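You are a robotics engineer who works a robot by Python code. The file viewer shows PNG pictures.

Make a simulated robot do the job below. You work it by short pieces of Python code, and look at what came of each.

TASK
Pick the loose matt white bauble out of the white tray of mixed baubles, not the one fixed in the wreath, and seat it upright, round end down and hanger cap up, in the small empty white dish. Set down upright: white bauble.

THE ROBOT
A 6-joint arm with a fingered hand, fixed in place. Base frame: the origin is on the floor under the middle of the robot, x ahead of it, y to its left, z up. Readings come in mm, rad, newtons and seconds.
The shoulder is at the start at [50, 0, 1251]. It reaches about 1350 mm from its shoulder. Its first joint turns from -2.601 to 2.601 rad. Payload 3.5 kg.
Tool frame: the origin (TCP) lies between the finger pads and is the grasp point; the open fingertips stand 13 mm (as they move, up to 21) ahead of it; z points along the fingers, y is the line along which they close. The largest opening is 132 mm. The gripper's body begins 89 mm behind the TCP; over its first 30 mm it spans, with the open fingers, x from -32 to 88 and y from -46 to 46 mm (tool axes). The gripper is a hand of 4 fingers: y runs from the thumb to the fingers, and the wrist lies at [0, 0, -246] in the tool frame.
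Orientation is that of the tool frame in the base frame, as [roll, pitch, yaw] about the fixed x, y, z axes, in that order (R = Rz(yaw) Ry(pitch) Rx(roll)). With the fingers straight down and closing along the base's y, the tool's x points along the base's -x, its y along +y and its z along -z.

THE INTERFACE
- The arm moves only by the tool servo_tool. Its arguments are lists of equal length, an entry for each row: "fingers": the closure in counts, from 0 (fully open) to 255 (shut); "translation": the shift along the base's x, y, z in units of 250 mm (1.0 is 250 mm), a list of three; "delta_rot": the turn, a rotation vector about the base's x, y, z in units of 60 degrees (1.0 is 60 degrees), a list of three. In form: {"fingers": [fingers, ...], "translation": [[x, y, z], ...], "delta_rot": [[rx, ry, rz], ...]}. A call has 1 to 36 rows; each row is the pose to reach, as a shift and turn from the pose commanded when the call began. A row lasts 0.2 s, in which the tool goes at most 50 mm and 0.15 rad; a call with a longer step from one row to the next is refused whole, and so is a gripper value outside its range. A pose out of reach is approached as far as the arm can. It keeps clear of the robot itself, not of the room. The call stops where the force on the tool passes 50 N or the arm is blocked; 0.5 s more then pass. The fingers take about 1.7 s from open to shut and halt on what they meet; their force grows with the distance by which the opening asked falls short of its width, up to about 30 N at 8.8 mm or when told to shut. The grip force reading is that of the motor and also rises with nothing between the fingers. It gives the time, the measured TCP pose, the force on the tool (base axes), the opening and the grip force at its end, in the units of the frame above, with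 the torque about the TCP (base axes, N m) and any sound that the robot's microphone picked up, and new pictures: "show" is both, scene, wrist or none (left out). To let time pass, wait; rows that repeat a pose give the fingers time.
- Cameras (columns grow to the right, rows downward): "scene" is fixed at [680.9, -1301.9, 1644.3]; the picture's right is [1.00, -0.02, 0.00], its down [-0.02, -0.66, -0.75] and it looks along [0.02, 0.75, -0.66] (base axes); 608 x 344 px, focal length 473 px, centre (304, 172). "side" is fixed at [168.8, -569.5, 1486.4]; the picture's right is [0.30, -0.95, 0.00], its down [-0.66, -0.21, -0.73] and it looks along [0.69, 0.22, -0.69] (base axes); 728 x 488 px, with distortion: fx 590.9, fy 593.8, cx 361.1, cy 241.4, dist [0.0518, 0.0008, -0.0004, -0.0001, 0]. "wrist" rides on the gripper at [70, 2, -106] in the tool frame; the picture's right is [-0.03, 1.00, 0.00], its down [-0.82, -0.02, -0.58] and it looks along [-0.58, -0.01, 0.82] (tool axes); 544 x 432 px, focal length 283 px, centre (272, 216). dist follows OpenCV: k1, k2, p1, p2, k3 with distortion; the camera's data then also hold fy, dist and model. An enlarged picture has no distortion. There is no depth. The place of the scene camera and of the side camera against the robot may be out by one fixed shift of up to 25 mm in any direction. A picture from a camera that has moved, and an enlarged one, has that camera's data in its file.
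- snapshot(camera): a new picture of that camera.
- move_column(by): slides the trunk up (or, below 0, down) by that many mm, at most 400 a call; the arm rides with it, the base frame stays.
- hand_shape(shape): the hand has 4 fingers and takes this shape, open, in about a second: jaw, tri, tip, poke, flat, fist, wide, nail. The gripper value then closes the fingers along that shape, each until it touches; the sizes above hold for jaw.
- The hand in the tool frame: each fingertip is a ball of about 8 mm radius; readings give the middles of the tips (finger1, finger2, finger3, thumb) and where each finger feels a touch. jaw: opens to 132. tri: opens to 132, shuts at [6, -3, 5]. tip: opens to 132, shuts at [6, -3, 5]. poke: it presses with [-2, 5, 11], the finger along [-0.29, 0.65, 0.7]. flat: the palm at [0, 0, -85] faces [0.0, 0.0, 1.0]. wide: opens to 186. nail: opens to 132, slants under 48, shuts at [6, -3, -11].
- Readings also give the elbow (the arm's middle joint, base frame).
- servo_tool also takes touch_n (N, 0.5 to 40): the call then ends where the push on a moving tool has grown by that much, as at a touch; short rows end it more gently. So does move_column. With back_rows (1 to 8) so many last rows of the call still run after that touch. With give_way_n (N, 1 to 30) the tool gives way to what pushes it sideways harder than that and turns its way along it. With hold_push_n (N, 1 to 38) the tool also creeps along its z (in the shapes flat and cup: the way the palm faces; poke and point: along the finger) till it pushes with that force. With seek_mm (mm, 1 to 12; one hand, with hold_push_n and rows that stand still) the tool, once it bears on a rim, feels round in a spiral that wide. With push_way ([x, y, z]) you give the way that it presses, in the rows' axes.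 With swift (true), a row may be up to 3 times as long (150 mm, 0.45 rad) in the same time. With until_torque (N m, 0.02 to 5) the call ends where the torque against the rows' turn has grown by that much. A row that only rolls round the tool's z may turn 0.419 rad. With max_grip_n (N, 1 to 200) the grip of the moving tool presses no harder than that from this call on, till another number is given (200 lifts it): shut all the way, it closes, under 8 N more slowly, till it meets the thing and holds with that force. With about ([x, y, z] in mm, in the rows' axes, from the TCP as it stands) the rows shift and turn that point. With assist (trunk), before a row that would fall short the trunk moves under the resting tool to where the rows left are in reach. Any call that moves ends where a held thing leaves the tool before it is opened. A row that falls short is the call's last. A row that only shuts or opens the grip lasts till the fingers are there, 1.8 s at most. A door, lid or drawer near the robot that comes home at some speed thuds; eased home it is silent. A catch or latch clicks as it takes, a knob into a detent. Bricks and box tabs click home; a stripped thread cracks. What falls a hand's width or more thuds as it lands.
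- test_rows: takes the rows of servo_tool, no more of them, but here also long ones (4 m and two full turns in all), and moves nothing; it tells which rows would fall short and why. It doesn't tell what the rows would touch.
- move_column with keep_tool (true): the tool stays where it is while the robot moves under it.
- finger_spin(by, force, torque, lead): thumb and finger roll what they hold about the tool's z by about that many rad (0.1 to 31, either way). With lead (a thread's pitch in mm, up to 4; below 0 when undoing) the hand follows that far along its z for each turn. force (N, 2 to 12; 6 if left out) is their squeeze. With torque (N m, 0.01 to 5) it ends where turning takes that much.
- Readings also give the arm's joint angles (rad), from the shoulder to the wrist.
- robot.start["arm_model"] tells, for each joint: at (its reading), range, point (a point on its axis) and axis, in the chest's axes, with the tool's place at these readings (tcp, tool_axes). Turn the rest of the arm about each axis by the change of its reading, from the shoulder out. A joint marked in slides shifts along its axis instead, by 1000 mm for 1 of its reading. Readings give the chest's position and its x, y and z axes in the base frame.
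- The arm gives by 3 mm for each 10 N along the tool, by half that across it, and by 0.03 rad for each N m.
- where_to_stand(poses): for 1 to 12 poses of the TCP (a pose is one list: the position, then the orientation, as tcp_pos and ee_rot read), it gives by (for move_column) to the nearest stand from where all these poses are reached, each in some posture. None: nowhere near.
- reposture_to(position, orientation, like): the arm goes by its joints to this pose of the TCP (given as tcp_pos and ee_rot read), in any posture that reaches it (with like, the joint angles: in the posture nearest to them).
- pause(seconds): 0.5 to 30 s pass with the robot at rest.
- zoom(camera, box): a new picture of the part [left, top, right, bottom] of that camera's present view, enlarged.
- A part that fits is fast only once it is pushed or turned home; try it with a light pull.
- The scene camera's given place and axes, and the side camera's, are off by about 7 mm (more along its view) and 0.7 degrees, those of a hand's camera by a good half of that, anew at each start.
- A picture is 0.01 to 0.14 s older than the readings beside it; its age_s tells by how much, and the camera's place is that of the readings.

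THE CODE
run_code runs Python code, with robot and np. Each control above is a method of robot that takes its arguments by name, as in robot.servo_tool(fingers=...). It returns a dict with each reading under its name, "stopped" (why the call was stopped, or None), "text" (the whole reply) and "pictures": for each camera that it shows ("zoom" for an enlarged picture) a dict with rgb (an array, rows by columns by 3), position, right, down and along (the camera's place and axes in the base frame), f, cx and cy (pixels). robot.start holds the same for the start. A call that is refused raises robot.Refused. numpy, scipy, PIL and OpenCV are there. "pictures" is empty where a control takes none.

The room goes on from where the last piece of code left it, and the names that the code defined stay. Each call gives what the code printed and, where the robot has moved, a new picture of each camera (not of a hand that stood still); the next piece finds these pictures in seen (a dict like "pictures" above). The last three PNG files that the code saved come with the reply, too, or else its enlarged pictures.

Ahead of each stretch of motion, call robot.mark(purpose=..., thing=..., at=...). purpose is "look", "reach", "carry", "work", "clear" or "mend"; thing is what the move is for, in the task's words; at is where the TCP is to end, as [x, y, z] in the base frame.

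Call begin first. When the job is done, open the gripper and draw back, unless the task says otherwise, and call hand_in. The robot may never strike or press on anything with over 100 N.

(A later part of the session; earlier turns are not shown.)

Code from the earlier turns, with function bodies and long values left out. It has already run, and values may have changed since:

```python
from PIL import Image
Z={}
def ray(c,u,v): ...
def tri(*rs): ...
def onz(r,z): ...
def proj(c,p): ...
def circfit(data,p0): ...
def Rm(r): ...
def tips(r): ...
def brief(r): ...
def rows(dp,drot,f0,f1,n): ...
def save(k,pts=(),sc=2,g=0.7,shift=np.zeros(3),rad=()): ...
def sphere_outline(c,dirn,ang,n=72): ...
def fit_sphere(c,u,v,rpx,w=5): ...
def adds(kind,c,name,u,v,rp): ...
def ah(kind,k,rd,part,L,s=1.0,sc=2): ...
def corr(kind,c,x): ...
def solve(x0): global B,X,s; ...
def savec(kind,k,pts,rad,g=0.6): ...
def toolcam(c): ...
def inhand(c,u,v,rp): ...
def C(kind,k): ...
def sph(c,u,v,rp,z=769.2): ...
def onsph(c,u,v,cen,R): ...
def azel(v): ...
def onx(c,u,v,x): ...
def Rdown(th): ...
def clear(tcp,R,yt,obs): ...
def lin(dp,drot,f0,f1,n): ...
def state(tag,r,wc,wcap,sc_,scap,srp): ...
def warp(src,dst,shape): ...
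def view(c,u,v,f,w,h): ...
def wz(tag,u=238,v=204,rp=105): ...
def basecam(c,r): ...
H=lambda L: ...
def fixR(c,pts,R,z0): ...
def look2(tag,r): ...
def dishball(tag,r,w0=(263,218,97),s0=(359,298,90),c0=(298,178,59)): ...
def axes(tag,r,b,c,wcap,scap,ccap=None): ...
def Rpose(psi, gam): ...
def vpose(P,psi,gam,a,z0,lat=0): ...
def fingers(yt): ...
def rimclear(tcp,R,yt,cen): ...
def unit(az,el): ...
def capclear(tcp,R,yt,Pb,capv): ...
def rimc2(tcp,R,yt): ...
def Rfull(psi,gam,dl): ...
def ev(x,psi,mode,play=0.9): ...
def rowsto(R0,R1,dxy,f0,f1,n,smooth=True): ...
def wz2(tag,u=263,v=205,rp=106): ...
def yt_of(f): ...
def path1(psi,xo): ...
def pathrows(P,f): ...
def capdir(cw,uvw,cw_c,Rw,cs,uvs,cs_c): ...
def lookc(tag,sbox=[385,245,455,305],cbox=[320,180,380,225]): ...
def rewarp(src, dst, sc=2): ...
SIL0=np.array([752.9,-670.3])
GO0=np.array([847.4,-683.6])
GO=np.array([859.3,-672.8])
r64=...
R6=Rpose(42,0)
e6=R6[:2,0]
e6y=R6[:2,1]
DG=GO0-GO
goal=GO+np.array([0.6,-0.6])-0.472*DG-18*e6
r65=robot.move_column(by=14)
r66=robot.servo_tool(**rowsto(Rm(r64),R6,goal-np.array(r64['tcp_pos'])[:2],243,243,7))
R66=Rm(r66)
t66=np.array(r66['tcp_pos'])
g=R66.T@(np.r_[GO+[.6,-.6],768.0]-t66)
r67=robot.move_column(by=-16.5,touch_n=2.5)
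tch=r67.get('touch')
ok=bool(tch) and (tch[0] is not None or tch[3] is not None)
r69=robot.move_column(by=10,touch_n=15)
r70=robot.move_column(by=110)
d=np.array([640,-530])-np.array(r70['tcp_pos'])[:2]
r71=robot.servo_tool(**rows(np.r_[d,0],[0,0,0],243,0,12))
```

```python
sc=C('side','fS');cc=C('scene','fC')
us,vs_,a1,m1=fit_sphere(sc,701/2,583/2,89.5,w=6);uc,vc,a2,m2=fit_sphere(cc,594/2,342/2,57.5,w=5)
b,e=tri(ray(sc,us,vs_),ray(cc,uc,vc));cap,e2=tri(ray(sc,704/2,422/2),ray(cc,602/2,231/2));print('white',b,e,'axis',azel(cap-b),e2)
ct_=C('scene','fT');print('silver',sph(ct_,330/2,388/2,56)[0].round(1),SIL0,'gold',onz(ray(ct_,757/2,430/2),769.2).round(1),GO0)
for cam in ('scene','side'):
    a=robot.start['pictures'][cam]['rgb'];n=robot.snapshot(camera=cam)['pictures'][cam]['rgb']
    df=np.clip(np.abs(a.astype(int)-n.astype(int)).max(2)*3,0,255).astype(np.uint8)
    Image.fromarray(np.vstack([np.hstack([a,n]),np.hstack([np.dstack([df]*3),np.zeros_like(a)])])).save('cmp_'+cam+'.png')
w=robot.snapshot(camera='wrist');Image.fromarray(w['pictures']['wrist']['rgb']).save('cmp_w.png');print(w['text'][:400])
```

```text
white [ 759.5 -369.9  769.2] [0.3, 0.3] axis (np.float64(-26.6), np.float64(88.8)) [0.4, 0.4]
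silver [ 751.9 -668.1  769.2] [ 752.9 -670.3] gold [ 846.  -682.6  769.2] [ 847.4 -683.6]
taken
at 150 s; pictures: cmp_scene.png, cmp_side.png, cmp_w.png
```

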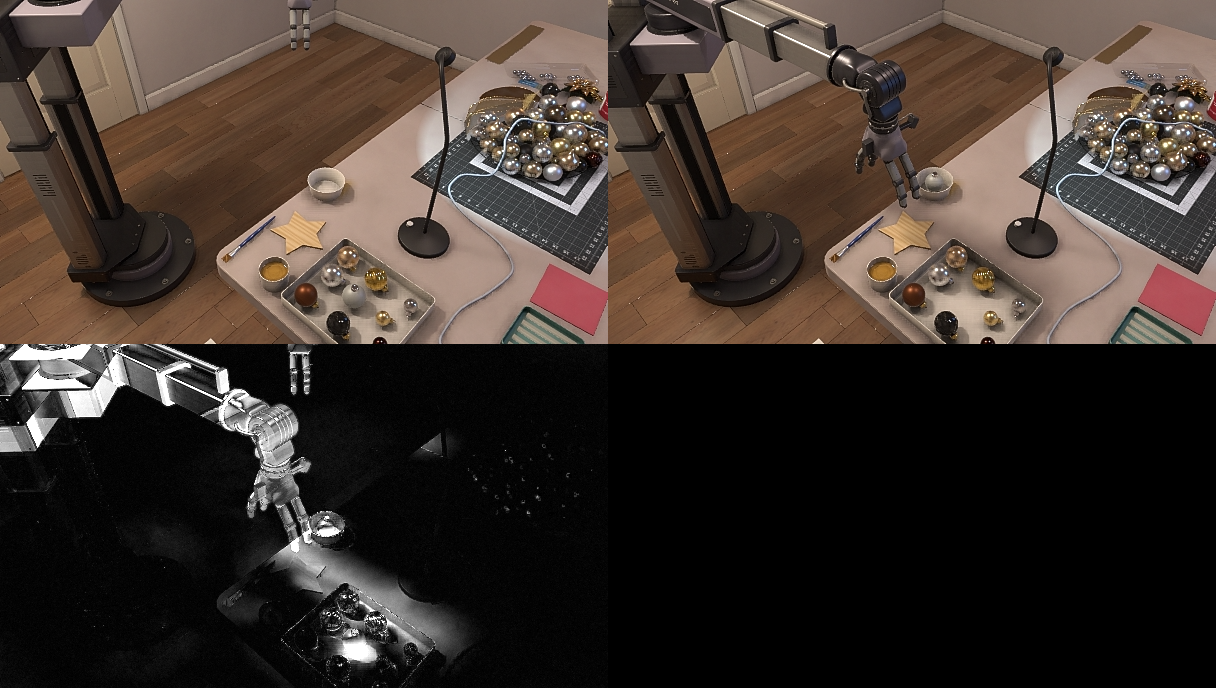

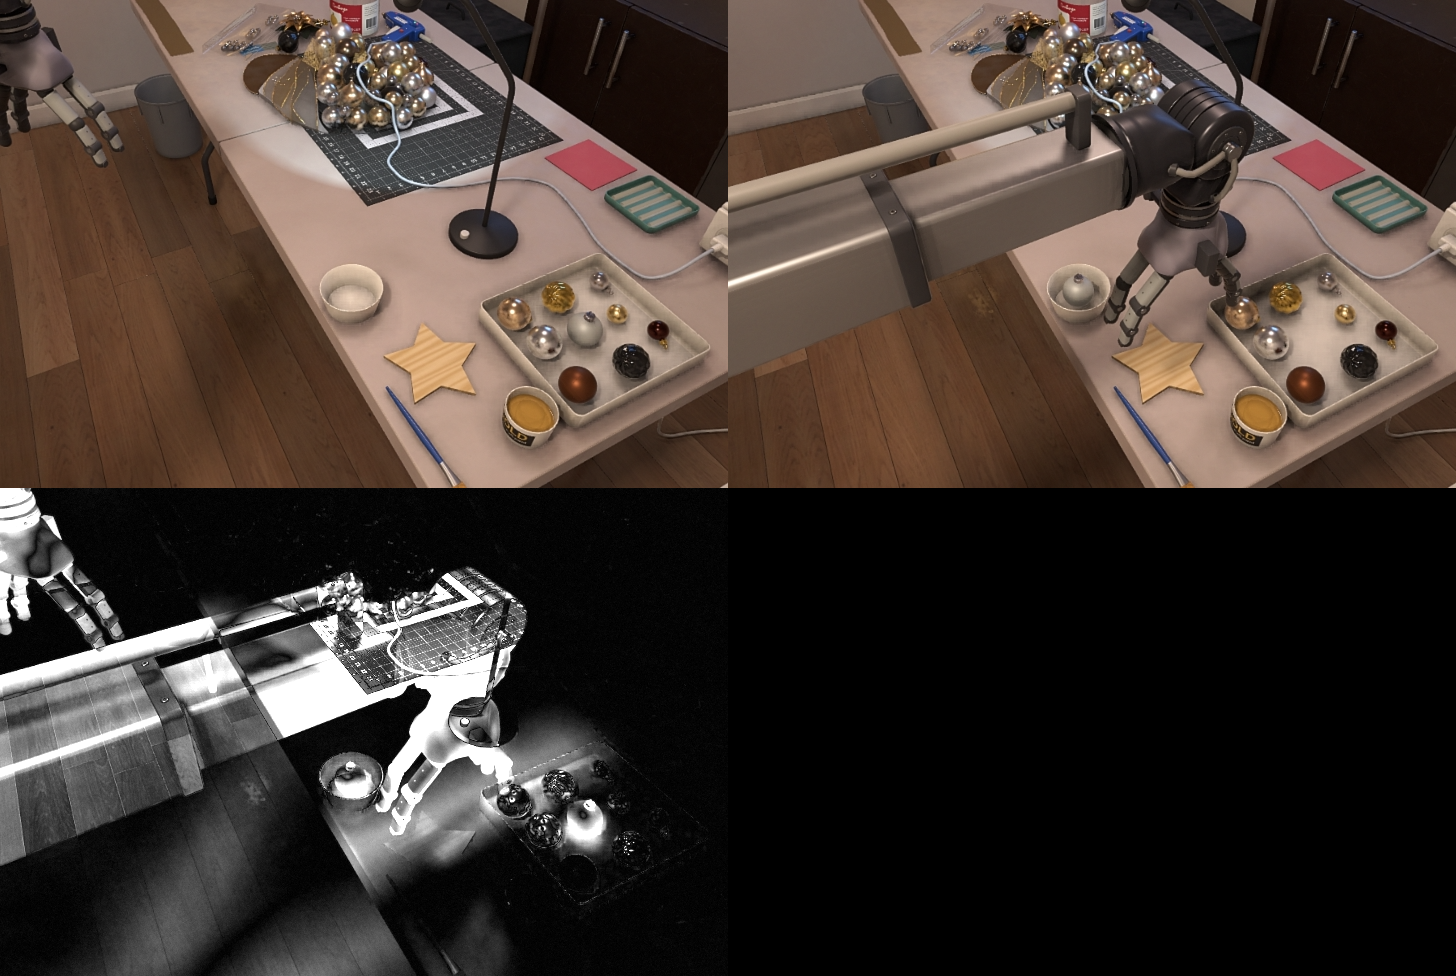

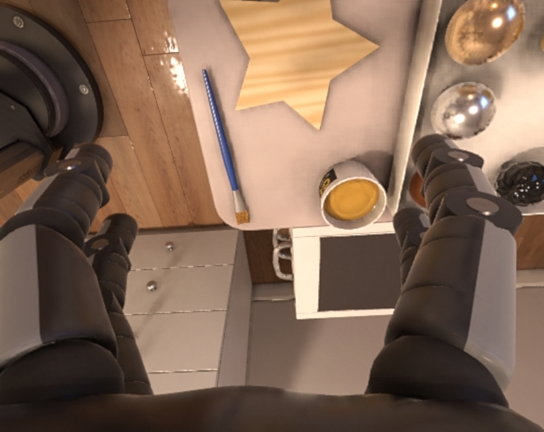

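```python
Image.fromarray(np.vstack([rewarp(Z['scene_d'],Z['fC'],1),rewarp(Z['fC'],Z['fC'],1)])).save('stain.png')
Z['fl']=robot.zoom(camera='side',box=[205,270,305,340])['pictures']['zoom'];save('fl',sc=1)
a=robot.start['pictures']['side']['rgb'][270:340,205:305];Image.fromarray((255*(a/255.)**.5).astype(np.uint8)).resize((700,490),Image.LANCZOS).save('fl0.png')
```

```text
at 150 s; pictures: stain.png, fl.png, fl0.png
```

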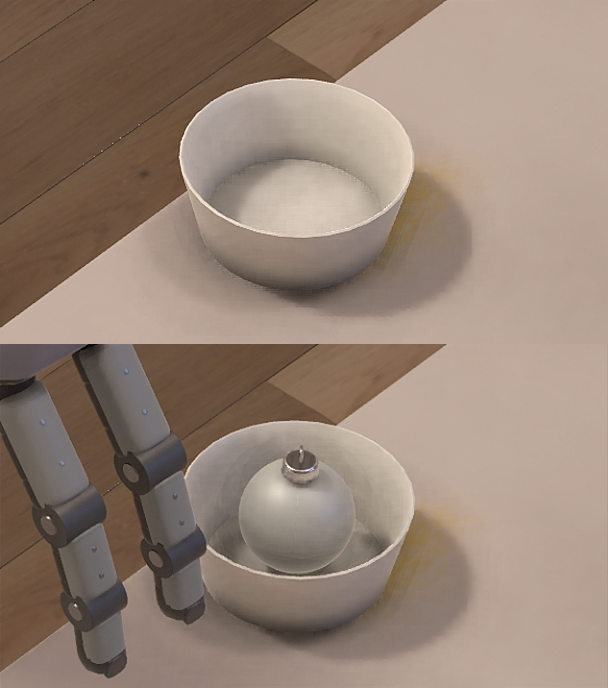

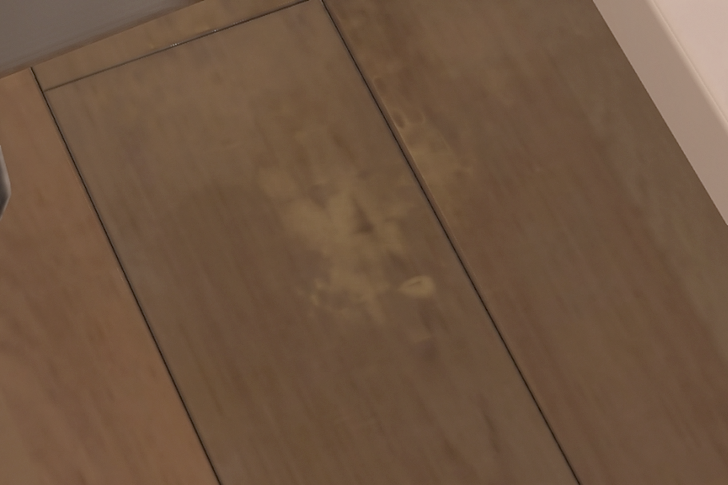

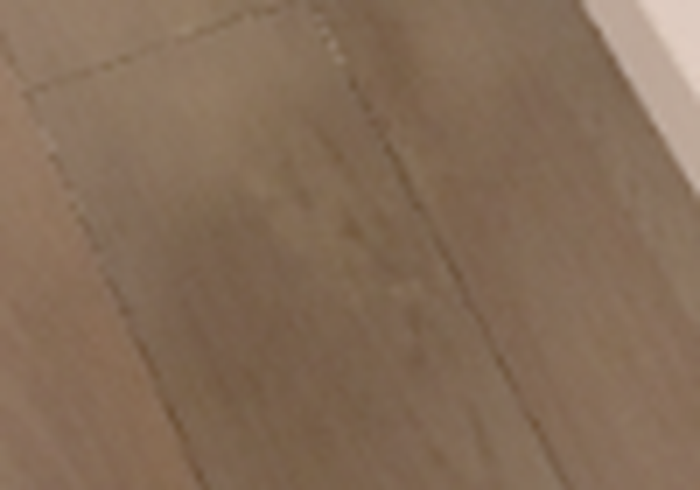

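Request:
hand_in()

```text
Handed in.
```

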